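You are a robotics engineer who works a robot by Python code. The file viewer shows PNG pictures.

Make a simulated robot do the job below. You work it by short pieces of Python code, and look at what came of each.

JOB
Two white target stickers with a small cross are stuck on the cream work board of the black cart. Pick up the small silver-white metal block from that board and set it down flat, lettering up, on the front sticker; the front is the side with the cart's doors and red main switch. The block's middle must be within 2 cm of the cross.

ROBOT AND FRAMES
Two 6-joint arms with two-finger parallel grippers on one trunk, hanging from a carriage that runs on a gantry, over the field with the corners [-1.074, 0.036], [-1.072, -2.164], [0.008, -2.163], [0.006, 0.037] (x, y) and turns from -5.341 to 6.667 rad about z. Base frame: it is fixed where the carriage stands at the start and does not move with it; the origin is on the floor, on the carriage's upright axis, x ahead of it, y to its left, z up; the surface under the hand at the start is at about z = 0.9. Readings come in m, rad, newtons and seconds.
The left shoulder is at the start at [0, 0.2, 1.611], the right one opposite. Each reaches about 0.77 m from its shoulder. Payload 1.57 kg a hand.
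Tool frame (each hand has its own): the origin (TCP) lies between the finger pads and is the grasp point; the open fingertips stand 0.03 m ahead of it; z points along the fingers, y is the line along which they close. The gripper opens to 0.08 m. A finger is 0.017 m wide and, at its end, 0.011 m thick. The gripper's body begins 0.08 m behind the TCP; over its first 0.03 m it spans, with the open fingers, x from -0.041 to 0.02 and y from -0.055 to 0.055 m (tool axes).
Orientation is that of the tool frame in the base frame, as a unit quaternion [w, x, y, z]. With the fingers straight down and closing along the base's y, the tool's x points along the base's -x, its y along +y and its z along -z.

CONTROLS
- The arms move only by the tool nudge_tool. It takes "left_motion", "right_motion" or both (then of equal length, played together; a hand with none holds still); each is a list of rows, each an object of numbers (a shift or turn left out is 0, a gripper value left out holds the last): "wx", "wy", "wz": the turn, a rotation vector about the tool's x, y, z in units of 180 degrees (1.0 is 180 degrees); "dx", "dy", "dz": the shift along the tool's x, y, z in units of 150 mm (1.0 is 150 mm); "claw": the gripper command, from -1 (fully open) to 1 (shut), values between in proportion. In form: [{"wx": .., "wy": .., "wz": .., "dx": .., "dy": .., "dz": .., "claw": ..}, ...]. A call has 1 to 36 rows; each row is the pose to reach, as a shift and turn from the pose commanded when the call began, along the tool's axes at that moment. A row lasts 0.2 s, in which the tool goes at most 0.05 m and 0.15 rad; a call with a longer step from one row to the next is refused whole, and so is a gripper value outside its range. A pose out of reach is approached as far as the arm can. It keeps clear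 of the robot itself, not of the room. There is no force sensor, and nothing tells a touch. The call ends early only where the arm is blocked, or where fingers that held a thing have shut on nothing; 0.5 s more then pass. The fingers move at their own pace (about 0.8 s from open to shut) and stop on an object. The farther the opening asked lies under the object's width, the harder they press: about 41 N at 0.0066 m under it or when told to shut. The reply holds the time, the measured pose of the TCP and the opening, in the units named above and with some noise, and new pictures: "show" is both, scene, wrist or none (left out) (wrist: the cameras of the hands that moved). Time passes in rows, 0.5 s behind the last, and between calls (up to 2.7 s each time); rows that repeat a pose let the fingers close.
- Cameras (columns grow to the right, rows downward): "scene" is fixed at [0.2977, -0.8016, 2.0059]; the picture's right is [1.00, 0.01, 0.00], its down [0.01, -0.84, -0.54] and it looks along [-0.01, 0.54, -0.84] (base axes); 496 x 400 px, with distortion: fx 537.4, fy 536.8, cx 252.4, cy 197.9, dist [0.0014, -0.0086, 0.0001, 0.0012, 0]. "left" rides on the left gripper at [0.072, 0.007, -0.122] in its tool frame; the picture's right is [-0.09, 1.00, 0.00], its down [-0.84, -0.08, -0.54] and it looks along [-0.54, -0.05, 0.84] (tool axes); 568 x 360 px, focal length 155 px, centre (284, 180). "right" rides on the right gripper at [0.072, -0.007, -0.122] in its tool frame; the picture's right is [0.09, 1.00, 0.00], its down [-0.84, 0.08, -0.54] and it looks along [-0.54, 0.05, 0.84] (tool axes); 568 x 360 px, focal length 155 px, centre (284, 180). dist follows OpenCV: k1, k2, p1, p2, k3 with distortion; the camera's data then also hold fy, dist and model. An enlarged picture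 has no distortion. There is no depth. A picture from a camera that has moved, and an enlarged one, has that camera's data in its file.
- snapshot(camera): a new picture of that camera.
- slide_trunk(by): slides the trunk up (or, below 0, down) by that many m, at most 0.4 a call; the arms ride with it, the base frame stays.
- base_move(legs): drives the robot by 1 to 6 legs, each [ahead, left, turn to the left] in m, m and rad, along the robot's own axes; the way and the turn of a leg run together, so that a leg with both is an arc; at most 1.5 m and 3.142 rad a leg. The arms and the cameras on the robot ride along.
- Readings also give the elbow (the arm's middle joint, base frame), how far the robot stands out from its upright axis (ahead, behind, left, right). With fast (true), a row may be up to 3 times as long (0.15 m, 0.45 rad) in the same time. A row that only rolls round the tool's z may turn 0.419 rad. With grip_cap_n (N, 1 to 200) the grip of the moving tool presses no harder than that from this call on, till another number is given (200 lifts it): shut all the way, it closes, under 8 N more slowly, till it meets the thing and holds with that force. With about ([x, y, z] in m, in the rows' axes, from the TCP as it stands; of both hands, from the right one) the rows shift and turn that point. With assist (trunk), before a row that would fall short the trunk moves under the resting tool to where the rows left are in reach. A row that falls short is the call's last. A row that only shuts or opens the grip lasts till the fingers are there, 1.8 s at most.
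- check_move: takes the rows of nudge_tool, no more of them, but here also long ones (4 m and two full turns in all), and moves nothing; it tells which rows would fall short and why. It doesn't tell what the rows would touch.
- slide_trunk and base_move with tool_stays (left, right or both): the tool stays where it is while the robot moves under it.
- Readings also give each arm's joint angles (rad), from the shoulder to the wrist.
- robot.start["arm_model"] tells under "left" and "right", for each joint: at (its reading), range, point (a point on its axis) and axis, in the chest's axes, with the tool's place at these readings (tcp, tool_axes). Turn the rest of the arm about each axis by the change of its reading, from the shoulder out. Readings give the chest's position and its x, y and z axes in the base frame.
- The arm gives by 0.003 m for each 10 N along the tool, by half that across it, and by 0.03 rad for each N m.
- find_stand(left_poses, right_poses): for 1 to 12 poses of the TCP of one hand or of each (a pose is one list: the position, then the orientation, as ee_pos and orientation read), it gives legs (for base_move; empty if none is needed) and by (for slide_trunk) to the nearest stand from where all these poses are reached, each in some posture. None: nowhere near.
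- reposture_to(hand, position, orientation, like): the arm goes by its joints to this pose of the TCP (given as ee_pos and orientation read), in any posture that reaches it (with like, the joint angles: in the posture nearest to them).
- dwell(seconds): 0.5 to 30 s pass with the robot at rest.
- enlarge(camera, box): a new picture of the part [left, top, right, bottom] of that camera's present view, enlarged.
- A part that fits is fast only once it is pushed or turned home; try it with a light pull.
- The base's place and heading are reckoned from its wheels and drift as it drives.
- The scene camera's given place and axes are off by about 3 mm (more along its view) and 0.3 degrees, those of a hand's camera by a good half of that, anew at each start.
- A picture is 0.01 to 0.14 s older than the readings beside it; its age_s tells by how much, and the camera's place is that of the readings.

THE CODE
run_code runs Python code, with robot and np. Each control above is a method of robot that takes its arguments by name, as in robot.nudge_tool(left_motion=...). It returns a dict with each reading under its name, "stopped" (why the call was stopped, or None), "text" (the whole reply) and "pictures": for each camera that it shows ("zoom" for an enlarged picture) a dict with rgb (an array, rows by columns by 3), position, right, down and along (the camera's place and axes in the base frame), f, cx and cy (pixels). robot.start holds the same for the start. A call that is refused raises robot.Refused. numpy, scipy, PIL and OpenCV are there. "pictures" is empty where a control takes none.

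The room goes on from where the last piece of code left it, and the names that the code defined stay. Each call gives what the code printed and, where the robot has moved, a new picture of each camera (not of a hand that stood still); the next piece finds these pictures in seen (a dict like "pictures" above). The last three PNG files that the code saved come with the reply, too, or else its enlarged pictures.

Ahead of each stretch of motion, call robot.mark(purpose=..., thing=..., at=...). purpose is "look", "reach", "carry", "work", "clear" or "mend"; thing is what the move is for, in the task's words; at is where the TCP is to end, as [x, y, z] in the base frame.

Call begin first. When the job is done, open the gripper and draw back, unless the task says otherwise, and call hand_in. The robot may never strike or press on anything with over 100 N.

Request:
begin()

```text
The code runs in /workdir/runs/start0.
time_s: 0.0
left_ee_pos: [0.3201, 0.2004, 0.9998]
left_orientation: [0.247, 0.0, 0.969, 0.0]
left_opening: 0.0802
left_joint angles: [0.0, -0.103, 0.0, 1.337, 0.0, -0.735, -0.002]
left_elbow: [0.0015, 0.2019, 1.3065]
right_ee_pos: [0.3441, -0.3598, 0.9999]
right_orientation: [0.0, 0.0, 1.0, 0.0]
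right_opening: 0.08
right_joint angles: [0.435, 0.635, 0.0, 0.325, 0.0, -0.96, -0.435]
right_elbow: [0.188, -0.2868, 1.3878]
trunk travel left (down, up): [-0.611, 0.025]
robot x, y, heading: [-0.0018, -0.0007, -0.001]
stands out: [0.394, 0.094, 0.263, 0.414]
chest position: [-0.0004, -0.0001, 1.6106]
chest axes: [[1.0, 0.0, 0.0], [0.0, 1.0, 0.0], [0.0, 0.0, 1.0]]
at 0 s; pictures: scene, right, left
```

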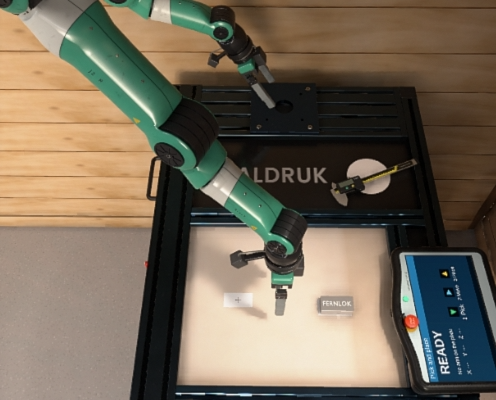

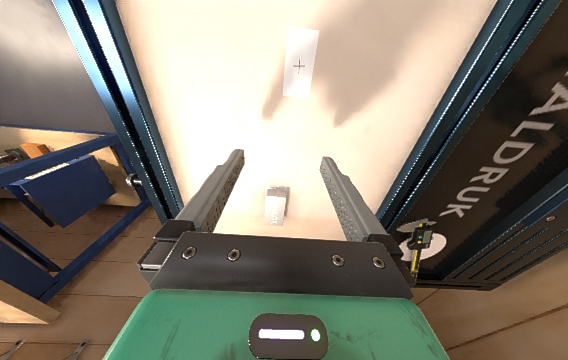

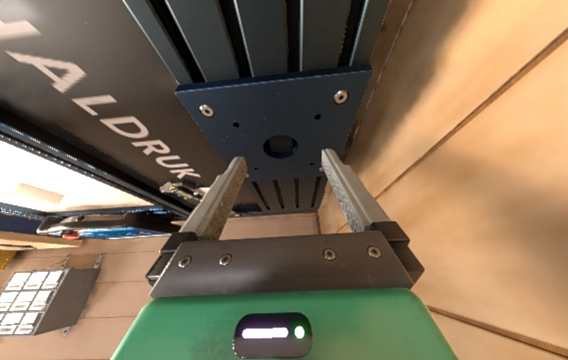

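```python
from PIL import Image
print(robot.start.keys())
for k,v in robot.start['pictures'].items():
    print(k,{a:b for a,b in v.items() if a!='rgb'})
z1=robot.enlarge(camera='scene',box=[300,275,380,335])
z2=robot.enlarge(camera='scene',box=[200,270,280,330])
z3=robot.enlarge(camera='scene',box=[100,200,280,400])
for z in (z1,z2,z3):
    print({a:b for a,b in z['pictures']['zoom'].items() if a!='rgb'}, z['pictures']['zoom']['rgb'].shape)
print(robot.start['arm_model'])
```

```text
dict_keys(['stopped', 'text', 'time_s', 'left_ee_pos', 'left_orientation', 'left_opening', 'left_joint angles', 'left_elbow', 'right_ee_pos', 'right_orientation', 'right_opening', 'right_joint angles', 'right_elbow', 'trunk travel left (down, up)', 'robot x, y, heading', 'stands out', 'chest position', 'chest axes', 'pictures', 'arm_model'])
scene {'position': array([ 0.2977, -0.8016,  2.0059]), 'right': array([0.9999, 0.0124, 0.    ]), 'down': array([ 0.0104, -0.8387, -0.5445]), 'along': array([-0.0067,  0.5444, -0.8388]), 'f': 537.4, 'cx': 252.4, 'cy': 197.9, 'fy': 536.8, 'dist': array([ 0.0014, -0.0086,  0.0001,  0.0012,  0.    ]), 'model': 'radial', 'age_s': 0.063}
right {'position': array([ 0.2732, -0.3653,  1.1232]), 'right': array([-9.220e-02,  9.958e-01, -4.000e-04]), 'down': array([0.8373, 0.0777, 0.5411]), 'along': array([ 0.5389,  0.0496, -0.841 ]), 'f': 155.4, 'cx': 284.0, 'cy': 180.0, 'age_s': 0.085}
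left {'position': array([0.1996, 0.2066, 1.0711]), 'right': array([0.082 , 0.9955, 0.046 ]), 'down': array([ 0.4742, -0.0795,  0.8768]), 'along': array([ 0.8766, -0.0501, -0.4787]), 'f': 155.4, 'cx': 284.0, 'cy': 180.0, 'age_s': 0.087}
{'position': array([ 0.2977, -0.8016,  2.0059]), 'right': array([0.9999, 0.0124, 0.    ]), 'down': array([ 0.0104, -0.8387, -0.5445]), 'along': array([-0.0067,  0.5444, -0.8388]), 'f': 3336.4, 'cx': -295.5, 'cy': -468.3, 'age_s': 0.063} (394, 496, 3)
{'position': array([ 0.2977, -0.8016,  2.0059]), 'right': array([0.9999, 0.0124, 0.    ]), 'down': array([ 0.0104, -0.8387, -0.5445]), 'along': array([-0.0067,  0.5444, -0.8388]), 'f': 3333.0, 'cx': 325.0, 'cy': -437.1, 'age_s': 0.063} (394, 496, 3)
{'position': array([ 0.2977, -0.8016,  2.0059]), 'right': array([0.9999, 0.0124, 0.    ]), 'down': array([ 0.0104, -0.8387, -0.5445]), 'along': array([-0.0067,  0.5444, -0.8388]), 'f': 1057.7, 'cx': 371.0, 'cy': -4.3, 'age_s': 0.063} (394, 496, 3)
{'left': {'at': [0.00087, -0.10332, 0.0, 1.33745, 0.00087, -0.73426, -0.0014], 'range': [[-1.8675, 1.8675], [-1.15192, 2.16421], [0.0, 0.0], [0.03491, 2.56563], [-2.86234, 2.86234], [-0.95993, 2.00713], [-3.00197, 3.00197]], 'point': [[0.0, 0.1996, 0.0952], [0.0, 0.1996, 0.0], [-0.0094, 0.1996, -0.0904], [0.002, 0.1996, -0.3047], [0.062, 0.1996, -0.3611], [0.2129, 0.1997, -0.4139], [0.2464, 0.1997, -0.4753]], 'axis': [[0.0, 0.0, 1.0], [0.0008, -1.0, 0.0], [0.0, 0.0, 0.0], [0.0008, -1.0, 0.0], [-0.9439, -0.0008, 0.3303], [0.0011, -1.0, 0.0007], [-0.4794, 0.0001, 0.8776]], 'slides': [False, False, False, False, False, False, False], 'tcp': [0.3208, 0.1997, -0.6114], 'tool_axes': [[-0.8776, 0.0001, -0.4794], [0.0001, 1.0, -0.0001], [0.4794, -0.0001, -0.8776]]}, 'right': {'at': [0.43371, 0.63478, 0.0, 0.32533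, 0.0, -0.95993, -0.43371], 'range': [[-1.8675, 1.8675], [-1.15192, 2.16421], [0.0, 0.0], [0.03491, 2.56563], [-2.86234, 2.86234], [-0.95993, 2.00713], [-3.00197, 3.00197]], 'point': [[0.0, -0.1996, 0.0952], [0.0, -0.1996, 0.0], [0.0489, -0.2222, -0.0732], [0.1874, -0.2864, -0.2241], [0.2259, -0.3042, -0.2946], [0.3448, -0.3593, -0.3863], [0.3448, -0.3593, -0.4563]], 'axis': [[0.0, 0.0, -1.0], [-0.4203, -0.9074, 0.0], [0.0, 0.0, 0.0], [-0.4203, -0.9074, 0.0], [0.7433, -0.3443, -0.5735], [-0.4203, -0.9074, 0.0], [0.0, -0.0001, -1.0]], 'slides': [False, False, False, False, False, False, False], 'tcp': [0.3448, -0.3593, -0.6113], 'tool_axes': [[-1.0, 0.0, 0.0], [0.0, 1.0, -0.0001], [0.0, -0.0001, -1.0]]}}
at 0 s; pictures: 002_zoom.png, 003_zoom.png, 004_zoom.png
```

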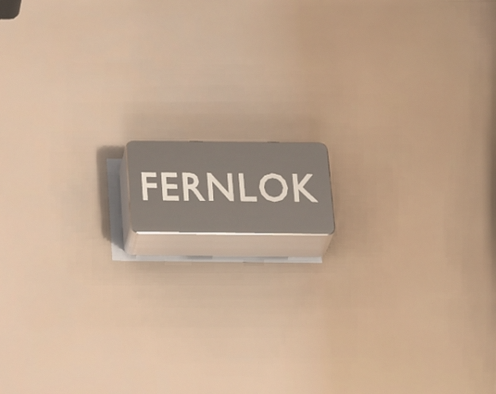

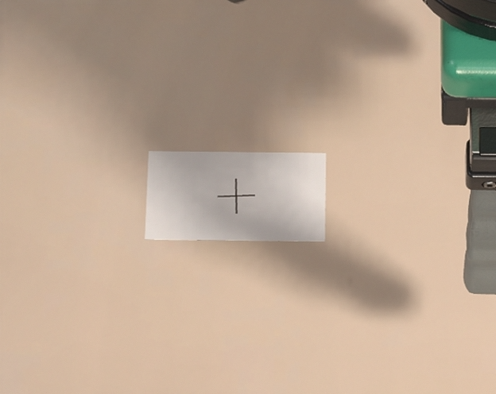

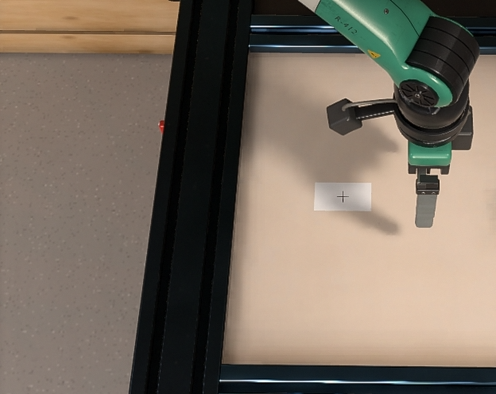

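```python
z4=robot.enlarge(camera='scene',box=[120,235,190,295])
z5=robot.enlarge(camera='right',box=[245,175,315,235])
z6=robot.enlarge(camera='right',box=[255,20,345,105])
for z in (z4,z5,z6):
    print({a:b for a,b in z['pictures']['zoom'].items() if a!='rgb'}, z['pictures']['zoom']['rgb'].shape)
```

```text
{'position': array([ 0.2977, -0.8016,  2.0059]), 'right': array([0.9999, 0.0124, 0.    ]), 'down': array([ 0.0104, -0.8387, -0.5445]), 'along': array([-0.0067,  0.5444, -0.8388]), 'f': 3523.9, 'cx': 887.1, 'cy': -243.7, 'age_s': 0.063} (394, 496, 3)
{'position': array([ 0.2732, -0.3653,  1.1232]), 'right': array([-9.220e-02,  9.958e-01, -4.000e-04]), 'down': array([0.8373, 0.0777, 0.5411]), 'along': array([ 0.5389,  0.0496, -0.841 ]), 'f': 932.4, 'cx': 308.0, 'cy': 30.0, 'age_s': 0.085} (360, 568, 3)
{'position': array([ 0.2732, -0.3653,  1.1232]), 'right': array([-9.220e-02,  9.958e-01, -4.000e-04]), 'down': array([0.8373, 0.0777, 0.5411]), 'along': array([ 0.5389,  0.0496, -0.841 ]), 'f': 658.2, 'cx': 216.2, 'cy': 677.6, 'age_s': 0.085} (360, 568, 3)
at 0 s; pictures: 005_zoom.png, 006_zoom.png, 007_zoom.png
```

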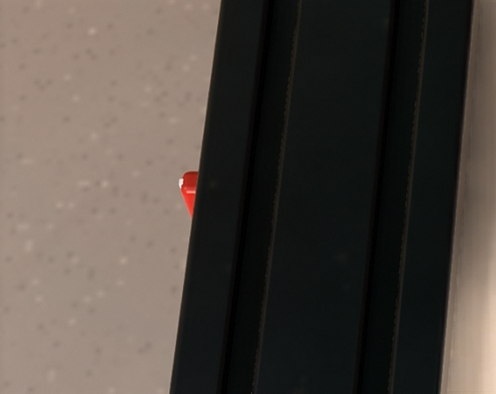

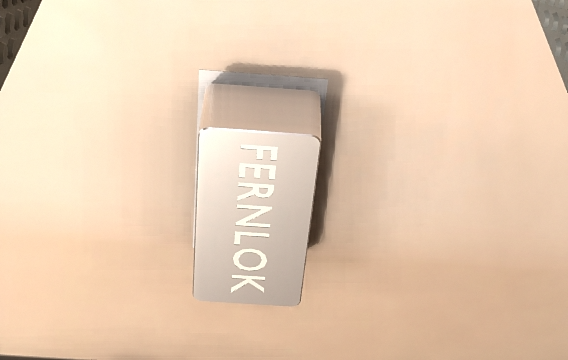

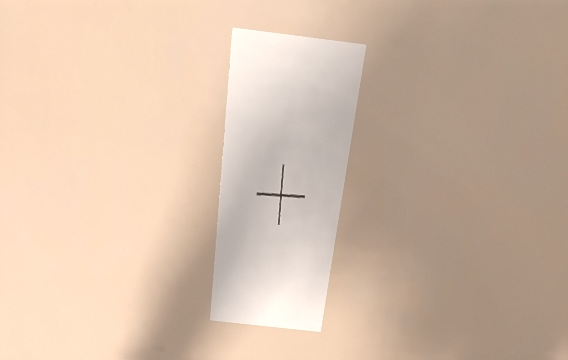

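```python
def ray(p,u,v):
    d=p['along']+p['right']*(u-p['cx'])/p['f']+p['down']*(v-p['cy'])/p.get('fy',p['f'])
    return np.array(p['position']),d/np.linalg.norm(d)
def tri(*rs):
    A=np.zeros((3,3));b=np.zeros(3)
    for o,d in rs:
        M=np.eye(3)-np.outer(d,d);A+=M;b+=M@o
    x=np.linalg.solve(A,b)
    return x,[float(np.linalg.norm(np.cross(x-o,d))) for o,d in rs]
def onz(r,z):
    o,d=r;return o+d*(z-o[2])/d[2]
P=lambda z:z['pictures']['zoom']
np.set_printoptions(precision=4,suppress=True)
print('cross',tri(ray(P(z2),236.3,196),ray(P(z6),281,195)))
for a,b in [((148.5,151.5),(366.5,45)),((145,239),(233,28)),((326,153.5),(321,331.5)),((324.5,241),(210.5,320))]:
    print('st',tri(ray(P(z2),*a),ray(P(z6),*b)))
for a,b in [((124,141),(322,134)),((130,232),(198,127)),((327,143),(300,306)),((336,234),(192,301))]:
    print('top',tri(ray(P(z1),*a),ray(P(z5),*b)))
print('st2',tri(ray(P(z1),112,260),ray(P(z5),198,69)))
print('st2',tri(ray(P(z1),108,159),ray(P(z5),328,79)))
print('bottom',tri(ray(P(z1),125,254),ray(P(z5),205,84)))
```

```text
cross (array([ 0.2594, -0.349 ,  0.8979]), [0.001485724594322141, 0.0014857245943221483])
st (array([ 0.2279, -0.3331,  0.9011]), [0.0016939868617163818, 0.0016939868617163723])
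st (array([ 0.228 , -0.3661,  0.9012]), [0.001641977311383882, 0.0016419773113838594])
st (array([ 0.2913, -0.3307,  0.8924]), [0.0009715664175813864, 0.0009715664175813406])
st (array([ 0.2911, -0.3653,  0.8969]), [0.001054576367209447, 0.0010545763672094102])
top (array([ 0.4379, -0.3464,  0.9192]), [0.0002631264666344673, 0.0002631264666344368])
top (array([ 0.4376, -0.3806,  0.9208]), [0.00018497146914030603, 0.0001849714691403955])
top (array([ 0.5081, -0.3465,  0.9199]), [0.00032597600806068765, 0.00032597600806069486])
top (array([ 0.5078, -0.3805,  0.9212]), [9.877872071751821e-05, 9.877872071727283e-05])
st2 (array([ 0.4335, -0.3827,  0.8994]), [0.0003818993649980692, 0.0003818993649981115])
st2 (array([ 0.4345, -0.3445,  0.8976]), [9.64899661833403e-06, 9.648996618357153e-06])
bottom (array([ 0.4381, -0.3806,  0.9   ]), [0.00020911309219334335, 0.00020911309219328973])
at 0 s; pictures: none, as the robot has not moved
```

```python
from scipy.spatial.transform import Rotation as Rot
print('cross z=.9',onz(ray(P(z2),236.3,196),.9),onz(ray(P(z6),281,195),.9))
def q2R(q): return Rot.from_quat([q[1],q[2],q[3],q[0]])
def R2q(R):
    x,y,z,w=R.as_quat();return [float(w),float(x),float(y),float(z)]
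Rdown=q2R([0,0,1,0])
def Rt(deg,yaw=0): return Rot.from_euler('z',yaw,degrees=True)*Rot.from_euler('y',-deg,degrees=True)*Rdown
for t in (0,10,15,20,25,30,40):
    R=Rt(t);zt=R.as_matrix()[:,2]
    g=np.array([.473,-.3635,.911])-zt*.021; pl=g+np.array([.2594-.473,-.349+.3635,0])
    poses=[list(map(float,p))+R2q(R) for p in (g,g+[0,0,.05],pl,pl+[0,0,.06])]
    try:
        r=robot.find_stand(right_poses=poses);print(t,zt,r['text'])
    except robot.Refused as e: print(t,e)
```

```text
cross z=.9 [ 0.2609 -0.35    0.9   ] [ 0.258 -0.349  0.9  ]
0 [ 0.  0. -1.] legs: None
by: None
10 [ 0.1736  0.     -0.9848] legs: None
by: None
15 [ 0.2588  0.     -0.9659] legs: None
by: None
20 [ 0.342   0.     -0.9397] legs: None
by: None
25 [ 0.4226  0.     -0.9063] legs: [[0.0037, -0.4502, 0.0], [0.0, 0.0, 0.524]]
by: -0.2
30 [ 0.5    0.    -0.866] legs: [[0.0, -0.375, 0.0], [0.0, 0.0, 0.524]]
by: -0.2
40 [ 0.6428  0.     -0.766 ] legs: [[0.0, -0.3, 0.0], [0.0, 0.0, 0.262]]
by: -0.2
at 0 s; pictures: scene
```

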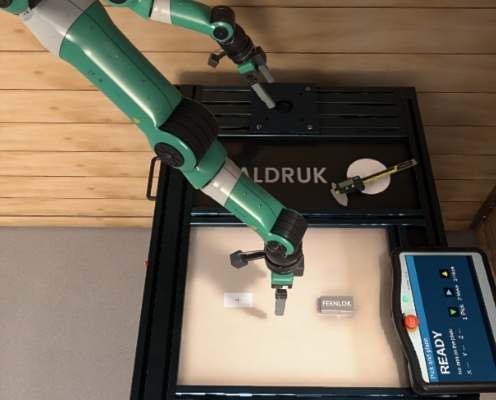

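```python
from scipy.optimize import least_squares
AM=robot.start['arm_model']
def fk(side,q,full=False):
    m=AM[side];R=np.eye(3);t=np.zeros(3);pts=[]
    for i in range(7):
        a=np.array(m['axis'][i]);p=np.array(m['point'][i])
        pts.append(R@p+t)
        if np.linalg.norm(a)<.5: continue
        Ri=Rot.from_rotvec(a/np.linalg.norm(a)*(q[i]-m['at'][i])).as_matrix()
        t=t+R@(p-Ri@p);R=R@Ri
    out=(R@np.array(m['tcp'])+t,R@np.array(m['tool_axes']).T)
    return out+(pts,) if full else out
idx=[0,1,3,4,5,6]
def ik(side,p,R,chest,head=0,q0=None):
    m=AM[side];H=Rot.from_euler('z',head).as_matrix()
    pc=H.T@(np.array(p)-chest);Rc=H.T@R.as_matrix()
    rg=np.array(m['range'])[idx]
    q0=np.array(m['at'] if q0 is None else q0)[idx]
    q0=np.clip(q0,rg[:,0]+1e-3,rg[:,1]-1e-3)
    def f(x):
        q=np.zeros(7);q[idx]=x;a,b=fk(side,q)
        return np.r_[a-pc,.3*Rot.from_matrix(b@Rc.T).as_rotvec()]
    s=least_squares(f,q0,bounds=(rg[:,0],rg[:,1]))
    q=np.zeros(7);q[idx]=s.x
    return q,np.linalg.norm(s.fun),min((s.x-rg[:,0]).min(),(rg[:,1]-s.x).min())
print(fk('left',robot.start['left_joint angles']))
for t in (0,10,15,20,25,30,35,40):
    R=Rt(t);zt=R.as_matrix()[:,2]
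    g=np.array([.473,-.3635,.911])-zt*.021; pl=g+np.array([.2594-.473,-.349+.3635,0])
    for dz in (-.05,-.08,-.1,-.12,-.15,-.2):
        ch=np.array([0,0,1.6106+dz])
        res=[ik('right',p,R,ch) for p in (g,g+[0,0,.04],pl,pl+[0,0,.04])]
        print(t,dz,' '.join('%.3f/%.2f'%(e,mg) for q,e,mg in res))
```

```text
(array([ 0.3207,  0.1996, -0.6115]), array([[-0.878 ,  0.0018,  0.4786],
       [ 0.0021,  1.    ,  0.0001],
       [-0.4786,  0.001 , -0.878 ]]))
0 -0.05 0.089/0.09 0.066/0.01 0.032/0.00 0.061/0.00
0 -0.08 0.072/0.03 0.051/0.00 0.057/0.00 0.080/0.00
0 -0.1 0.061/0.00 0.043/0.00 0.067/0.00 0.092/0.00
0 -0.12 0.051/0.00 0.035/0.00 0.080/0.00 0.106/0.00
0 -0.15 0.039/0.00 0.034/0.00 0.099/0.00 0.128/0.00
0 -0.2 0.036/0.00 0.057/0.00 0.135/0.00 0.166/0.00
10 -0.05 0.066/0.22 0.042/0.16 0.022/0.00 0.055/0.00
10 -0.08 0.048/0.18 0.025/0.09 0.047/0.00 0.078/0.00
10 -0.1 0.036/0.14 0.015/0.04 0.063/0.00 0.093/0.00
10 -0.12 0.025/0.09 0.005/0.00 0.078/0.00 0.127/0.00
10 -0.15 0.010/0.02 0.006/0.00 0.121/0.00 0.145/0.00
10 -0.2 0.010/0.00 0.033/0.00 0.151/0.00 0.177/0.00
15 -0.05 0.057/0.22 0.032/0.22 0.011/0.00 0.042/0.00
15 -0.08 0.038/0.22 0.014/0.17 0.035/0.00 0.063/0.00
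15 -0.1 0.026/0.22 0.003/0.12 0.049/0.00 0.077/0.00
15 -0.12 0.014/0.17 0.006/0.00 0.063/0.00 0.090/0.00
15 -0.15 0.000/0.00 0.019/0.00 0.083/0.00 0.154/0.00
15 -0.2 0.023/0.00 0.039/0.00 0.160/0.00 0.184/0.00
20 -0.05 0.049/0.22 0.023/0.22 0.000/0.00 0.028/0.00
20 -0.08 0.029/0.22 0.005/0.22 0.021/0.00 0.049/0.00
20 -0.1 0.017/0.22 0.000/0.04 0.035/0.00 0.062/0.00
20 -0.12 0.005/0.22 0.011/0.00 0.049/0.00 0.074/0.00
20 -0.15 0.004/0.00 0.031/0.00 0.068/0.00 0.092/0.00
20 -0.2 0.037/0.00 0.052/0.00 0.098/0.00 0.191/0.00
25 -0.05 0.044/0.22 0.016/0.22 0.000/0.07 0.016/0.00
25 -0.08 0.023/0.22 0.000/0.23 0.009/0.00 0.035/0.00
25 -0.1 0.009/0.22 0.000/0.05 0.022/0.00 0.047/0.00
25 -0.12 0.000/0.23 0.009/0.00 0.035/0.00 0.059/0.00
25 -0.15 0.001/0.00 0.032/0.00 0.053/0.00 0.076/0.00
25 -0.2 0.039/0.00 0.066/0.00 0.082/0.00 0.103/0.00
30 -0.05 0.040/0.22 0.011/0.22 0.000/0.14 0.005/0.00
30 -0.08 0.018/0.22 0.000/0.25 0.000/0.01 0.023/0.00
30 -0.1 0.004/0.22 0.000/0.11 0.011/0.00 0.034/0.00
30 -0.12 0.000/0.25 0.001/0.00 0.023/0.00 0.045/0.00
30 -0.15 0.000/0.05 0.023/0.00 0.040/0.00 0.062/0.00
30 -0.2 0.031/0.00 0.060/0.00 0.067/0.00 0.088/0.00
35 -0.05 0.038/0.22 0.009/0.22 0.000/0.18 0.000/0.02
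35 -0.08 0.016/0.22 0.000/0.31 0.000/0.06 0.013/0.00
35 -0.1 0.001/0.22 0.000/0.18 0.002/0.00 0.024/0.00
35 -0.12 0.000/0.31 0.000/0.08 0.013/0.00 0.034/0.00
35 -0.15 0.000/0.13 0.010/0.00 0.029/0.00 0.049/0.00
35 -0.2 0.017/0.00 0.045/0.00 0.054/0.00 0.074/0.00
40 -0.05 0.039/0.22 0.008/0.22 0.000/0.19 0.000/0.05
40 -0.08 0.016/0.22 0.000/0.39 0.000/0.09 0.007/0.00
40 -0.1 0.001/0.22 0.000/0.27 0.000/0.02 0.016/0.00
40 -0.12 0.000/0.39 0.000/0.16 0.007/0.00 0.025/0.00
40 -0.15 0.000/0.21 0.000/0.03 0.021/0.00 0.039/0.00
40 -0.2 0.002/0.00 0.029/0.00 0.044/0.00 0.061/0.00
at 0 s; pictures: none, as the robot has not moved
```

```python
z7=robot.enlarge(camera='scene',box=[225,65,335,150])
z8=robot.enlarge(camera='left',box=[160,50,390,200])
z9=robot.enlarge(camera='scene',box=[215,225,335,325])
```

```text
at 0 s; pictures: 016_zoom.png, 017_zoom.png, 018_zoom.png
```

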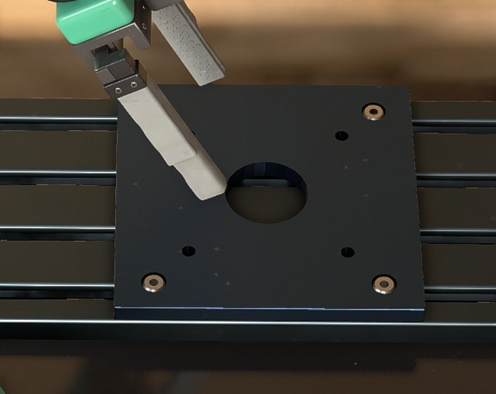

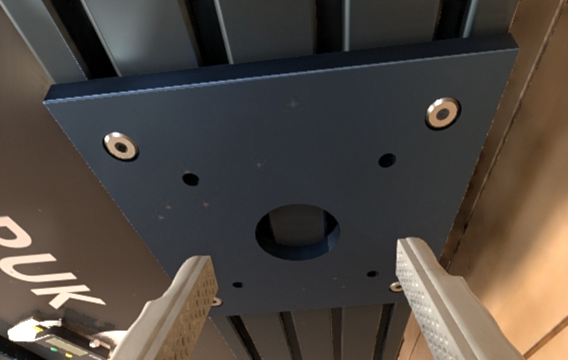

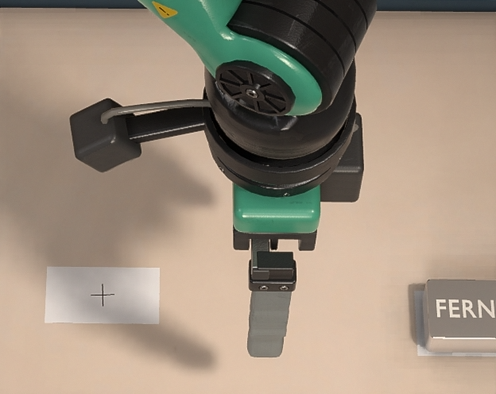

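```python
print('plate screw',tri(ray(P(z7),153.5,283),ray(P(z8),121,146)))
print('plate hole',tri(ray(P(z7),188.5,251),ray(P(z8),190,179)))
S=robot.start['pictures']['scene']
for z in (.9,.92,.94):
    print(z,'rail inner',onz(ray(S,184,300),z),'outer',onz(ray(S,143,300),z),'pendant',onz(ray(S,391,300),z))
R30=Rt(30);zt=R30.as_matrix()[:,2]
G=np.array([.473,-.3635,.9115])-zt*.025
print('G',G,'tip',G+zt*.03)
PRE=G+np.array([-.010,0,.028])
DZ=-.125
for nm,p,dz in [('G',G,DZ),('PRE',PRE,DZ),('G-4',G-[0,0,.005],DZ)]:
    print(nm,ik('right',p,R30,np.array([0,0,1.6106+dz])))
def rows_for(p0,R0,poses,claws=None):
    out=[]
    for i,(p,R) in enumerate(poses):
        d=R0.inv().apply(np.array(p)-p0)/.15;w=(R0.inv()*R).as_rotvec()/np.pi
        r=dict(dx=d[0],dy=d[1],dz=d[2],wx=w[0],wy=w[1],wz=w[2])
        if claws is not None:r['claw']=claws[i]
        out.append({k:float(v) for k,v in r.items()})
    return out
sm=lambda s:s*s*(3-2*s)
def path(p0,R0,p1,R1,n):
    rv=(R0.inv()*R1).as_rotvec()
    return [(p0+(p1-p0)*sm(i/n),R0*Rot.from_rotvec(rv*sm(i/n))) for i in range(1,n+1)]
st=robot.start
pR=np.array(st['right_ee_pos']);RR=q2R(st['right_orientation'])
pL=np.array(st['left_ee_pos']);RL=q2R(st['left_orientation'])
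n=9
pathR=path(pR,RR,PRE-[0,0,DZ],R30,n)
pathL=path(pL,RL,pL+[.04,0,.125],Rt(48),n)
for (a,b),(c,d) in zip(pathR,pathL):
    print(ik('right',a,b,np.array([0,0,1.6106])),ik('left',c,d,np.array([0,0,1.6106])))
rowsR=rows_for(pR,RR,pathR);rowsL=rows_for(pL,RL,pathL)
print(robot.check_move(left_motion=rowsL,right_motion=rowsR)['text'])
```

```text
plate screw (array([0.303 , 0.1234, 0.9246]), [0.0006786927177024685, 0.000678692717702298])
plate hole (array([0.3235, 0.1472, 0.9257]), [0.000653869638932222, 0.0006538696389322858])
0.9 rail inner [ 0.1428 -0.3518  0.9   ] outer [ 0.0533 -0.3529  0.9   ] pendant [ 0.5948 -0.3462  0.9   ]
0.92 rail inner [ 0.1456 -0.3599  0.92  ] outer [ 0.0577 -0.361   0.92  ] pendant [ 0.5894 -0.3544  0.92  ]
0.94 rail inner [ 0.1484 -0.3681  0.94  ] outer [ 0.0621 -0.3691  0.94  ] pendant [ 0.584  -0.3627  0.94  ]
G [ 0.4605 -0.3635  0.9332] tip [ 0.4755 -0.3635  0.9072]
G (array([ 0.4401,  0.4909,  0.    ,  0.7575,  0.3046, -0.7905, -0.6049]), np.float64(5.978570424207981e-10), np.float64(0.1694517326520415))
PRE (array([ 0.4504,  0.3974,  0.    ,  1.0306,  0.2689, -0.9599, -0.552 ]), np.float64(0.0035877906312596947), np.float64(1.1102230246251565e-16))
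G-4 (array([ 0.4401,  0.5074,  0.    ,  0.7036,  0.3163, -0.7548, -0.6213]), np.float64(6.836091502577884e-13), np.float64(0.2050968354952224))
(array([ 0.4365,  0.6327,  0.    ,  0.3403,  0.0094, -0.9599, -0.4418]), np.float64(0.0025328673616264123), np.float64(1.1102230246251565e-16)) (array([ 0.0041, -0.1143,  0.    ,  1.3659,  0.003 , -0.741 , -0.0057]), np.float64(1.7993576373029086e-12), np.float64(0.21895990494534467))
(array([ 0.4386,  0.6199,  0.    ,  0.3917,  0.0347, -0.9599, -0.4579]), np.float64(0.007125307176782734), np.float64(1.1102230246251565e-16)) (array([ 0.0041, -0.1343,  0.    ,  1.4227,  0.0032, -0.7466, -0.0058]), np.float64(1.2144924158540993e-08), np.float64(0.21336124414161706))
(array([ 0.4415,  0.5925,  0.    ,  0.4796,  0.0719, -0.9599, -0.4798]), np.float64(0.012473937361809392), np.float64(1.1102230246251565e-16)) (array([ 0.0042, -0.1601,  0.    ,  1.4983,  0.0034, -0.7514, -0.0059]), np.float64(1.0369735576414966e-11), np.float64(0.2085338576348248))
(array([ 0.4443,  0.5455,  0.    ,  0.606 ,  0.1159, -0.9599, -0.502 ]), np.float64(0.016294538215536267), np.float64(1.1102230246251565e-16)) (array([ 0.0042, -0.1862,  0.    ,  1.5795,  0.0038, -0.753 , -0.0061]), np.float64(4.0270979940226515e-09), np.float64(0.20691107588099966))
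(array([ 0.446 ,  0.4877,  0.    ,  0.7517,  0.1607, -0.9599, -0.5194]), np.float64(0.016727441036351265), np.float64(1.1102230246251565e-16)) (array([ 0.0043, -0.2092,  0.    ,  1.6565,  0.0041, -0.7509, -0.0062]), np.float64(3.9133673361728454e-13), np.float64(0.20904956462891755))
(array([ 0.4472,  0.4412,  0.    ,  0.8768,  0.2018, -0.9599, -0.5322]), np.float64(0.013776750395709922), np.float64(1.1102230246251565e-16)) (array([ 0.0044, -0.2271,  0.    ,  1.7229,  0.0044, -0.7459, -0.0064]), np.float64(3.020727449835183e-11), np.float64(0.2140201213641223))
(array([ 0.4486,  0.4139,  0.    ,  0.9634,  0.2362, -0.9599, -0.5423]), np.float64(0.009232189746350603), np.float64(1.1102230246251565e-16)) (array([ 0.0044, -0.2395,  0.    ,  1.7744,  0.0047, -0.7399, -0.0065]), np.float64(3.9011062612677876e-10), np.float64(0.22003724689816673))
(array([ 0.4498,  0.4011,  0.    ,  1.0136,  0.26  , -0.9599, -0.5493]), np.float64(0.005232872404475134), np.float64(1.1102230246251565e-16)) (array([ 0.0044, -0.2467,  0.    ,  1.8076,  0.0049, -0.7349, -0.0066]), np.float64(2.118156524317586e-09), np.float64(0.22502054832865193))
(array([ 0.4504,  0.3974,  0.    ,  1.0306,  0.2689, -0.9599, -0.552 ]), np.float64(0.0035877906312600984), np.float64(1.1102230246251565e-16)) (array([ 0.0044, -0.2491,  0.    ,  1.8196,  0.005 , -0.7329, -0.0066]), np.float64(3.739559369554138e-09), np.float64(0.22703483635176236))
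right hand would fall short: row 2, 3, 4, 5, 6, 7, 8, 9 (row 2: joint 3 at its end (1 is at the shoulder); short by 0.007 m and 0.035 rad; another posture of the arm reaches the last pose; with assist the robot looks for a place from which the rows are in reach)
at 0 s; pictures: scene
```

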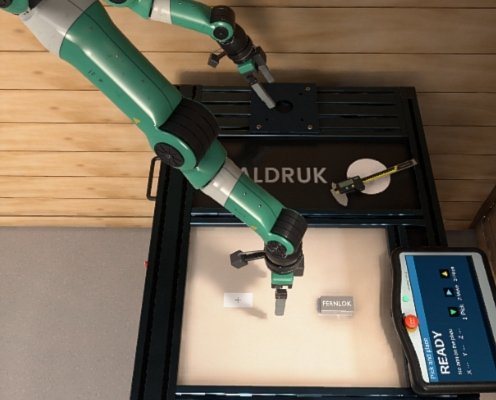

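```python
DZ=-.118
PRE=G+np.array([0,0,.024])
CH=np.array(st['chest position'])
print(ik('right',G,R30,CH+[0,0,DZ]));print(ik('right',G+[.004,0,-.004],R30,CH+[0,0,DZ]))
q1,e,mg=ik('right',PRE,R30,CH+[0,0,DZ]);print(q1,e,mg)
q0=np.array(st['right_joint angles'])
a0,b0=fk('right',q0);off=pR-(a0+CH);print(off)
pathR=[]
n=8
for i in range(1,n+1):
    s=sm(i/n);a,b=fk('right',q0+(q1-q0)*s)
    pathR.append((a+CH+off*(1-s),Rot.from_matrix(b)));print(pathR[-1][0])
pathL=path(pL,RL,pL+[.035,0,.118],Rt(45),n)
rowsR=rows_for(pR,RR,pathR);rowsL=rows_for(pL,RL,pathL)
print(robot.check_move(left_motion=rowsL,right_motion=rowsR)['text'])
```

```text
(array([ 0.4395,  0.5171,  0.    ,  0.6759,  0.322 , -0.7376, -0.6287]), np.float64(2.5099294738171073e-11), np.float64(0.22234455910083328))
(array([ 0.4351,  0.5641,  0.    ,  0.5663,  0.3432, -0.6771, -0.6543]), np.float64(3.1400027081033526e-11), np.float64(0.28283839292864654))
[ 0.4395  0.4521  0.      0.9042  0.2766 -0.8937 -0.5627] 4.117945704469548e-14 0.06624630527926878
[-0.0001  0.      0.0006]
[ 0.3499 -0.3602  1.0013]
[ 0.3651 -0.3611  1.0058]
[ 0.3857 -0.3623  1.0141]
[ 0.4082 -0.3633  1.0266]
[ 0.429  -0.3639  1.042 ]
[ 0.4457 -0.3639  1.0577]
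[ 0.4566 -0.3637  1.0702]
[ 0.4605 -0.3635  1.0752]
every row is in reach
at 0 s; pictures: scene
```

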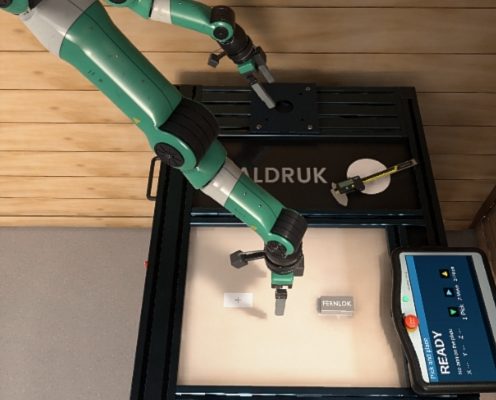

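```python
robot.mark(purpose='reach',thing='small silver-white metal block',at=[float(v) for v in G])
r=robot.nudge_tool(left_motion=rowsL,right_motion=rowsR)
print(r['text'])
```

```text
time_s: 2.0
left_ee_pos: [0.3556, 0.2004, 1.1179]
left_orientation: [0.383, -0.001, 0.924, -0.001]
left_opening: 0.0802
left_joint angles: [0.003, -0.237, 0.0, 1.813, 0.007, -0.791, -0.003]
left_elbow: [-0.0403, 0.1982, 1.3087]
right_ee_pos: [0.4625, -0.3629, 1.0763]
right_orientation: [0.259, 0.0, 0.966, -0.002]
right_opening: 0.08
right_joint angles: [0.438, 0.452, 0.0, 0.909, 0.272, -0.897, -0.559]
right_elbow: [0.1483, -0.2677, 1.3523]
left joints allow a turn about the tool's z of: [2.967, -2.967]
right joints allow a turn about the tool's z of: [3.491, -2.443]
trunk travel left (down, up): [-0.611, 0.025]
robot x, y, heading: [-0.0018, -0.0007, -0.001]
stands out: [0.484, 0.094, 0.263, 0.418]
chest position: [-0.0004, -0.0001, 1.6106]
chest axes: [[1.0, 0.0, 0.0], [0.0, 1.0, 0.0], [0.0, 0.0, 1.0]]
at 2 s; pictures: scene, right, left
```

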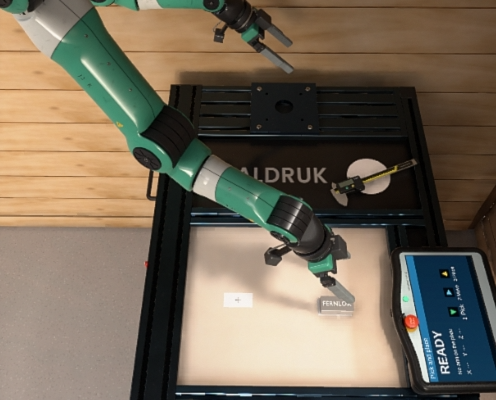

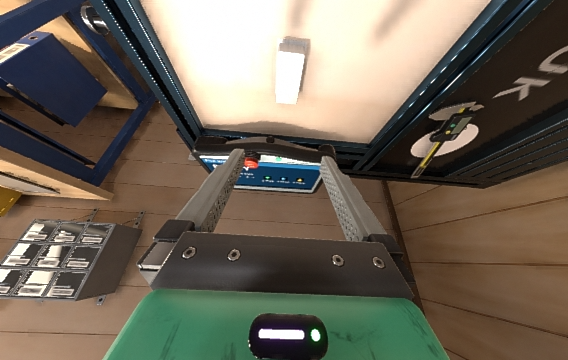

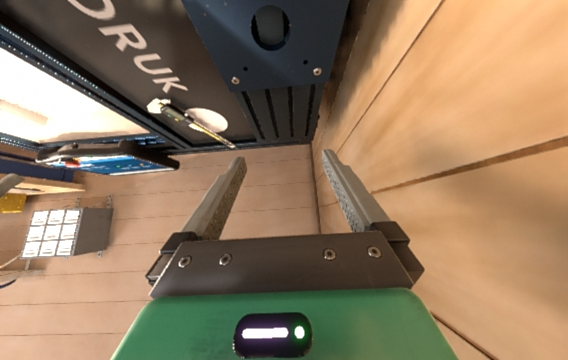

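```python
z10=robot.enlarge(camera='right',box=[250,25,335,115])
def proj(p,X):
    d=np.array(X)-p['position'];return np.array([p['cx']+p['f']*(d@p['right'])/(d@p['along']),p['cy']+p['f']*(d@p['down'])/(d@p['along'])])
from PIL import ImageDraw
corn=[(.4377,-.3465,.92),(.4377,-.3805,.92),(.508,-.3805,.92),(.508,-.3465,.92),(.4377,-.3465,.9),(.4377,-.3805,.9)]
def overlay(p,pts,name):
    im=Image.fromarray(np.array(p['rgb'],dtype=np.uint8));d=ImageDraw.Draw(im)
    for X in pts:
        u,v=proj(p,X);d.ellipse([u-2,v-2,u+2,v+2],outline='red')
    im.save(name)
overlay(P(z10),corn,'o1.png')
```

```text
at 2 s; pictures: o1.png
```

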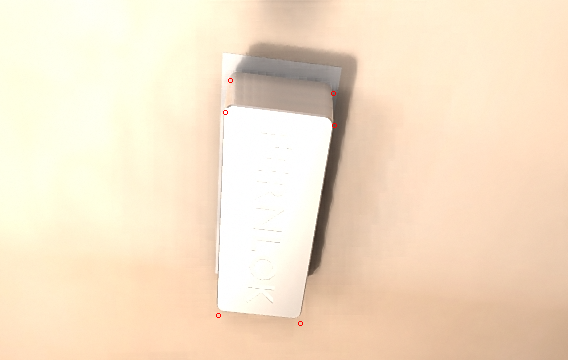

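```python
r=robot.slide_trunk(by=DZ)
print(r['text'])
z11=robot.enlarge(camera='right',box=[215,85,355,195])
overlay(P(z11),corn,'o1.png')
z12=robot.enlarge(camera='scene',box=[280,260,380,335])
overlay(P(z12),corn,'o2.png')
```

```text
time_s: 4.2
left_ee_pos: [0.3555, 0.1995, 0.9993]
left_orientation: [0.383, -0.001, 0.924, -0.001]
left_opening: 0.0802
left_joint angles: [0.002, -0.237, 0.0, 1.815, 0.003, -0.791, 0.0]
left_elbow: [-0.0397, 0.199, 1.1909]
right_ee_pos: [0.4617, -0.3638, 0.9582]
right_orientation: [0.26, 0.0, 0.966, -0.002]
right_opening: 0.08
right_joint angles: [0.438, 0.45, 0.0, 0.911, 0.274, -0.897, -0.56]
right_elbow: [0.1471, -0.266, 1.2352]
trunk travel left (down, up): [-0.493, 0.143]
robot x, y, heading: [-0.0018, -0.0007, -0.001]
stands out: [0.484, 0.094, 0.263, 0.419]
chest position: [-0.0002, -0.0002, 1.4927]
chest axes: [[1.0, 0.0, 0.0], [0.0, 1.0, 0.0], [0.0, 0.0, 1.0]]
at 4 s; pictures: scene, right, left, o1.png, o2.png
```

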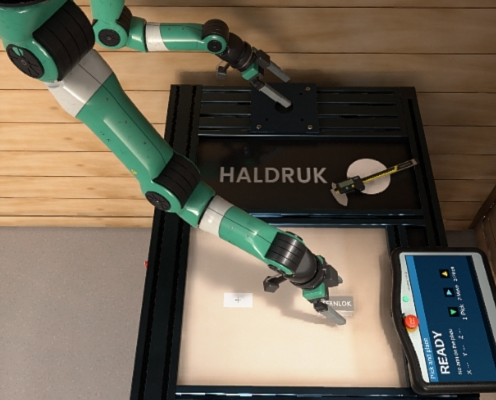

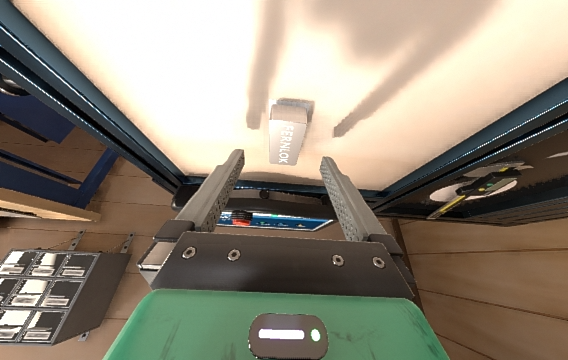

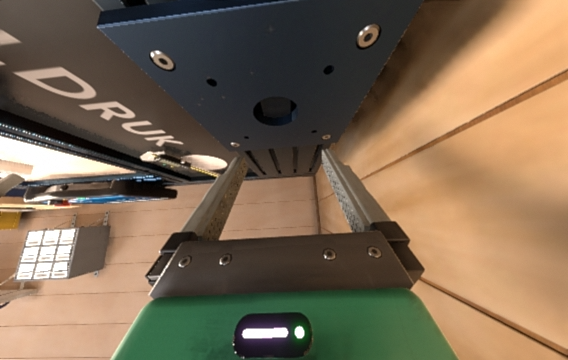

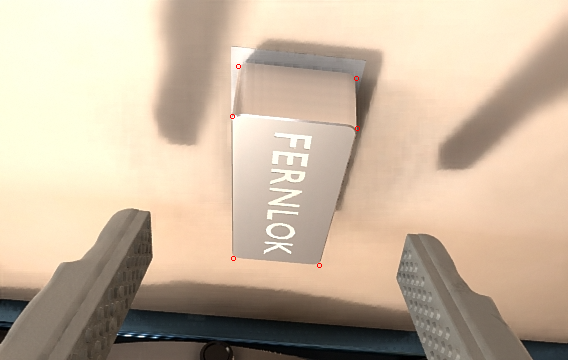

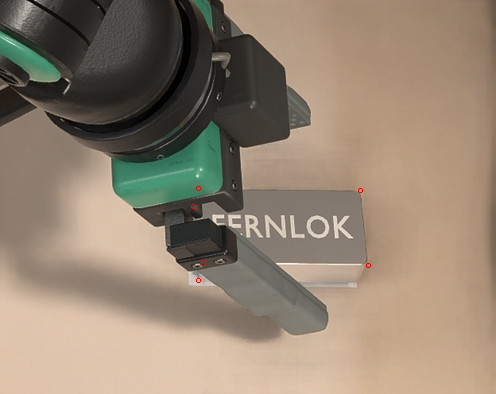

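```python
cmd=PRE.copy()
G2=G+np.array([-.001,0,0])
pp=path(cmd,R30,G2,R30,4);pp.append(pp[-1])
rows=rows_for(cmd,R30,pp,[-1,-1,-1,-1,1])
r=robot.nudge_tool(right_motion=rows)
print(r['text'])
rg=r
z13=robot.enlarge(camera='right',box=[215,95,355,205])
overlay(P(z13),corn,'o1.png')
z14=robot.enlarge(camera='scene',box=[280,260,380,335])
overlay(P(z14),corn,'o2.png')
```

```text
time_s: 6.3
left_ee_pos: [0.3555, 0.1996, 0.9988]
left_orientation: [0.383, -0.001, 0.924, -0.002]
left_opening: 0.0802
left_joint angles: [0.002, -0.237, 0.0, 1.813, 0.005, -0.789, 0.0]
left_elbow: [-0.0397, 0.199, 1.1909]
right_ee_pos: [0.4612, -0.3634, 0.936]
right_orientation: [0.261, 0.0, 0.965, -0.002]
right_opening: 0.0333
right_joint angles: [0.44, 0.506, 0.0, 0.702, 0.316, -0.749, -0.623]
right_elbow: [0.1598, -0.2773, 1.2429]
right joints allow a turn about the tool's z of: [3.491, -2.269]
trunk travel left (down, up): [-0.493, 0.143]
robot x, y, heading: [-0.0018, -0.0007, -0.001]
stands out: [0.483, 0.094, 0.263, 0.414]
chest position: [-0.0002, -0.0002, 1.4927]
chest axes: [[1.0, 0.0, 0.0], [0.0, 1.0, 0.0], [0.0, 0.0, 1.0]]
at 6 s; pictures: scene, right, o1.png, o2.png
```

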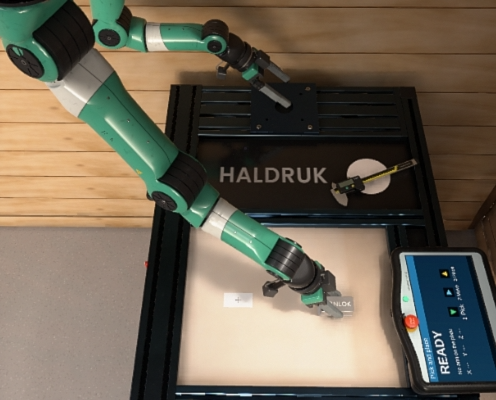

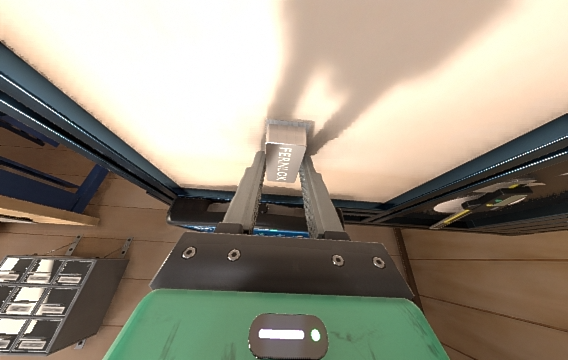

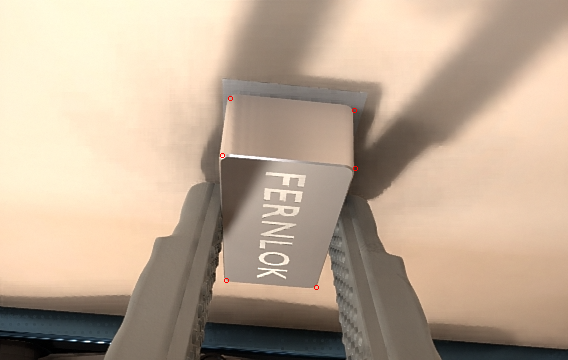

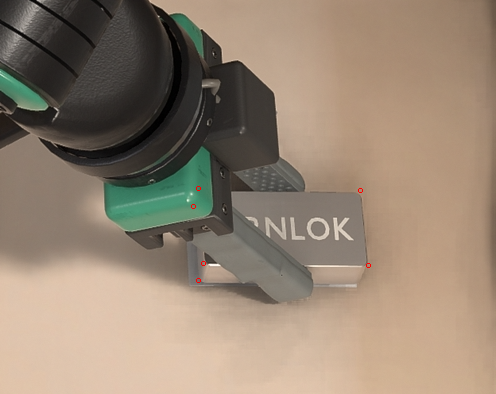

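```python
BC=np.array([.4722,-.3635,.91]);TX=np.array([.2594,-.3494,.91])
D=TX-BC
PL=G2+D
def carry(lift,n=10,hover=.012):
    a=G2+[0,0,lift];b=PL+[0,0,hover];c=PL+[0,0,hover+.035]
    out=[]
    for i in range(1,n+1):
        s=sm(i/n);out.append(((1-s)**2*a+2*s*(1-s)*c+s*s*b,R30))
    return out
for lift in (.07,.08,.09):
    print(lift)
    for p,R in carry(lift)+[(PL,R30),(PL+[0,0,.04],R30)]:
        q,e,mg=ik('right',p,R,CH+[0,0,DZ+lift]);print('  ',p,q,'%.4f %.2f'%(e,mg))
```

```text
0.07
   [ 0.4478 -0.3627  1.0019] [ 0.4521  0.448   0.      0.7951  0.3131 -0.7888 -0.6224] 0.0000 0.17
   [ 0.4175 -0.3607  0.9982] [ 0.4851  0.318   0.      0.9951  0.3114 -0.8652 -0.6341] 0.0000 0.09
   [ 0.3775 -0.3581  0.9927] [ 0.538   0.178   0.      1.1775  0.3276 -0.9216 -0.6796] 0.0000 0.04
   [ 0.3361 -0.3553  0.9855] [ 0.6073  0.054   0.      1.3073  0.3586 -0.9498 -0.7564] 0.0000 0.01
   [ 0.2999 -0.3529  0.9772] [ 0.6844 -0.04    0.      1.3789  0.3972 -0.9567 -0.8523] 0.0000 0.00
   [ 0.2731 -0.3511  0.9683] [ 0.7549 -0.0992  0.      1.401   0.4347 -0.9505 -0.9473] 0.0000 0.01
   [ 0.2566 -0.3501  0.9597] [ 0.8052 -0.1271  0.      1.389   0.4645 -0.9354 -1.0224] 0.0000 0.02
   [ 0.249  -0.3496  0.9523] [ 0.8305 -0.1331  0.      1.3598  0.4846 -0.9152 -1.0692] 0.0000 0.04
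   [ 0.2469 -0.3494  0.9471] [ 0.8379 -0.1289  0.      1.3309  0.4959 -0.8965 -1.0918] 0.0000 0.06
   [ 0.2467 -0.3494  0.9452] [ 0.8384 -0.1257  0.      1.3183  0.4997 -0.8886 -1.0981] 0.0000 0.07
   [ 0.2467 -0.3494  0.9332] [ 0.8384 -0.1017  0.      1.2352  0.5245 -0.837  -1.1362] 0.0000 0.12
   [ 0.2467 -0.3494  0.9732] [ 0.8228 -0.1747  0.      1.4732  0.458  -0.9599 -1.0206] 0.0066 0.00
0.08
   [ 0.4478 -0.3627  1.0113] [ 0.4521  0.4495  0.      0.7897  0.3143 -0.7852 -0.6241] 0.0000 0.17
   [ 0.4175 -0.3607  1.0063] [ 0.4851  0.3218  0.      0.9801  0.3144 -0.8546 -0.6386] 0.0000 0.11
   [ 0.3775 -0.3581  0.9988] [ 0.538   0.1837  0.      1.1522  0.3325 -0.903  -0.6876] 0.0000 0.06
   [ 0.3361 -0.3553  0.9897] [ 0.6073  0.0619  0.      1.2714  0.3659 -0.9236 -0.7687] 0.0000 0.04
   [ 0.2999 -0.3529  0.9797] [ 0.6844 -0.0295  0.      1.3331  0.4073 -0.9243 -0.8694] 0.0000 0.04
   [ 0.2731 -0.3511  0.9695] [ 0.7549 -0.0859  0.      1.3468  0.4477 -0.9135 -0.9691] 0.0000 0.05
   [ 0.2566 -0.3501  0.9602] [ 0.8052 -0.1112  0.      1.3282  0.4802 -0.8955 -1.0481] 0.0000 0.06
   [ 0.249  -0.3496  0.9524] [ 0.8305 -0.1151  0.      1.2945  0.5026 -0.8735 -1.098 ] 0.0000 0.09
   [ 0.2469 -0.3494  0.9471] [ 0.8379 -0.1096  0.      1.2629  0.5156 -0.854  -1.1224] 0.0000 0.11
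   [ 0.2467 -0.3494  0.9452] [ 0.8384 -0.1059  0.      1.2495  0.52   -0.8458 -1.1295] 0.0000 0.11
   [ 0.2467 -0.3494  0.9332] [ 0.8384 -0.0787  0.      1.1603  0.5495 -0.7924 -1.1727] 0.0000 0.17
   [ 0.2467 -0.3494  0.9732] [ 0.8374 -0.156   0.      1.4311  0.4703 -0.9599 -1.0488] 0.0005 0.00
0.09
   [ 0.4478 -0.3627  1.0207] [ 0.4521  0.4512  0.      0.7842  0.3155 -0.7815 -0.6258] 0.0000 0.18
   [ 0.4175 -0.3607  1.0143] [ 0.4851  0.3258  0.      0.9647  0.3175 -0.8437 -0.6433] 0.0000 0.12
   [ 0.3775 -0.3581  1.0049] [ 0.538   0.1899  0.      1.126   0.3378 -0.8841 -0.6961] 0.0000 0.08
   [ 0.3361 -0.3553  0.9939] [ 0.6073  0.0705  0.      1.2342  0.3739 -0.897  -0.7818] 0.0000 0.06
   [ 0.2999 -0.3529  0.9822] [ 0.6844 -0.0179  0.      1.2853  0.4186 -0.8912 -0.8878] 0.0000 0.07
   [ 0.2731 -0.3511  0.9708] [ 0.7549 -0.0709  0.      1.2897  0.4626 -0.8757 -0.9928] 0.0000 0.08
   [ 0.2566 -0.3501  0.9606] [ 0.8052 -0.0933  0.      1.2638  0.4984 -0.8545 -1.0765] 0.0000 0.11
   [ 0.249  -0.3496  0.9525] [ 0.8305 -0.0948  0.      1.225   0.5237 -0.8306 -1.1301] 0.0000 0.13
   [ 0.2469 -0.3494  0.9471] [ 0.8379 -0.0878  0.      1.1903  0.5389 -0.8101 -1.157 ] 0.0000 0.15
   [ 0.2467 -0.3494  0.9452] [ 0.8384 -0.0835  0.      1.1758  0.5441 -0.8015 -1.165 ] 0.0000 0.16
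   [ 0.2467 -0.3494  0.9332] [ 0.8384 -0.0524  0.      1.0789  0.58   -0.7459 -1.2151] 0.0000 0.21
   [ 0.2467 -0.3494  0.9732] [ 0.8384 -0.1399  0.      1.3704  0.4856 -0.922  -1.0753] 0.0000 0.04
at 6 s; pictures: none, as the robot has not moved
```

```python
LIFT=.09
robot.mark(purpose='carry',thing='small silver-white metal block',at=[float(v) for v in PL])
r=robot.slide_trunk(by=LIFT)
print(r['text'])
rows=rows_for(G2+[0,0,LIFT],R30,carry(LIFT))
print(robot.check_move(right_motion=rows)['text'])
z15=robot.enlarge(camera='right',box=[215,95,355,205])
sh=np.array(r['right_ee_pos'])-np.array(rg['right_ee_pos'])
overlay(P(z15),[np.array(c)+sh for c in corn],'o1.png')
z16=robot.enlarge(camera='scene',box=[280,250,390,335])
overlay(P(z16),[np.array(c)+sh for c in corn],'o2.png')
```

```text
time_s: 8.0
left_ee_pos: [0.3554, 0.199, 1.0882]
left_orientation: [0.382, -0.002, 0.924, -0.001]
left_opening: 0.0802
left_joint angles: [0.003, -0.239, 0.0, 1.812, 0.007, -0.787, -0.003]
left_elbow: [-0.0388, 0.1992, 1.2785]
right_ee_pos: [0.4604, -0.3641, 1.025]
right_orientation: [0.26, 0.0, 0.966, -0.002]
right_opening: 0.0333
right_joint angles: [0.44, 0.504, 0.0, 0.705, 0.316, -0.75, -0.621]
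right_elbow: [0.16, -0.273, 1.3332]
trunk travel left (down, up): [-0.583, 0.053]
robot x, y, heading: [-0.0018, -0.0007, -0.001]
stands out: [0.483, 0.094, 0.263, 0.413]
chest position: [0.0003, -0.0004, 1.5825]
chest axes: [[1.0, 0.0, -0.0001], [0.0, 1.0, 0.0001], [0.0001, -0.0001, 1.0]]
every row is in reach
at 8 s; pictures: scene, right, left, o1.png, o2.png
```

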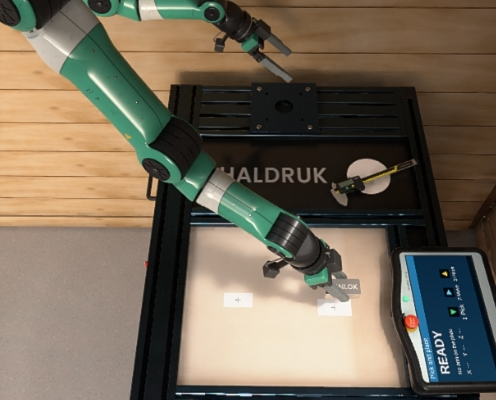

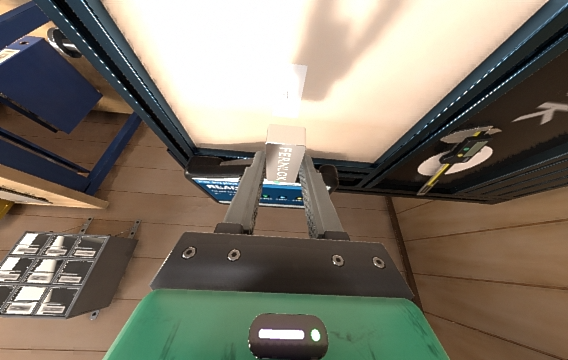

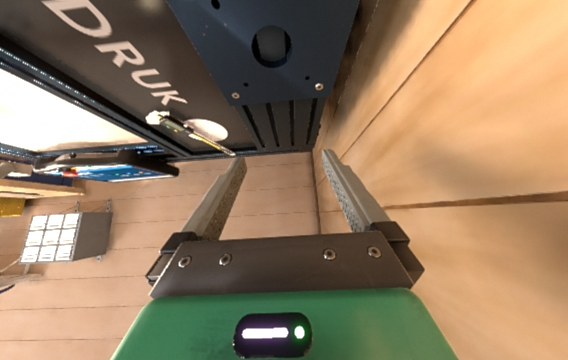

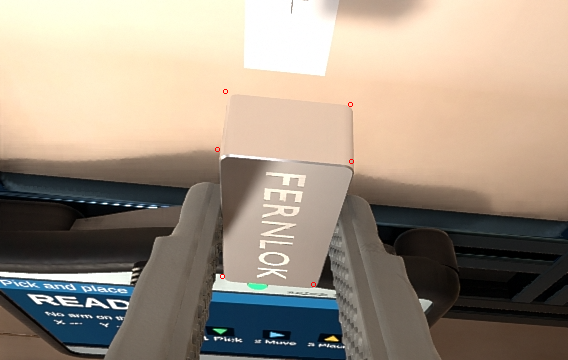

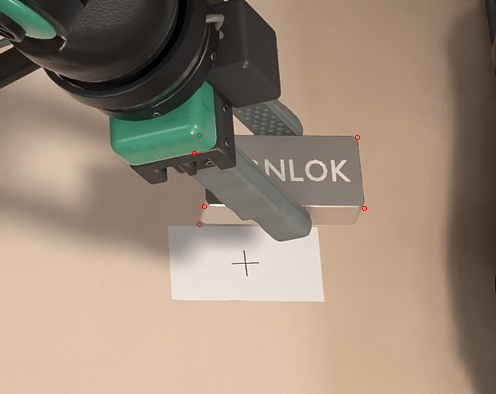

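```python
r=robot.nudge_tool(right_motion=rows)
print(r['text'])
sh=np.array(r['right_ee_pos'])-np.array(rg['right_ee_pos']);print('block centre',BC+sh)
z17=robot.enlarge(camera='right',box=[215,95,355,205])
overlay(P(z17),[np.array(c)+sh for c in corn],'o1.png')
z18=robot.enlarge(camera='scene',box=[170,245,280,330])
overlay(P(z18),[np.array(c)+sh for c in corn],'o2.png')
```

```text
time_s: 10.4
left_ee_pos: [0.3554, 0.199, 1.0885]
left_orientation: [0.384, -0.001, 0.923, -0.002]
left_opening: 0.0802
left_joint angles: [0.003, -0.239, 0.0, 1.813, 0.007, -0.787, -0.003]
left_elbow: [-0.0388, 0.1992, 1.2785]
right_ee_pos: [0.2474, -0.3506, 0.9468]
right_orientation: [0.261, 0.0, 0.965, -0.002]
right_opening: 0.0333
right_joint angles: [0.845, -0.089, 0.0, 1.192, 0.543, -0.81, -1.166]
right_elbow: [0.0041, -0.2027, 1.2785]
right joints allow a turn about the tool's z of: [4.189, -1.745]
trunk travel left (down, up): [-0.583, 0.053]
robot x, y, heading: [-0.0018, -0.0007, -0.001]
stands out: [0.382, 0.094, 0.263, 0.4]
chest position: [0.0003, -0.0004, 1.5825]
chest axes: [[1.0, 0.0, 0.0], [0.0, 1.0, 0.0], [0.0, 0.0, 1.0]]
block centre [ 0.2584 -0.3507  0.9208]
at 10 s; pictures: scene, right, o1.png, o2.png
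```

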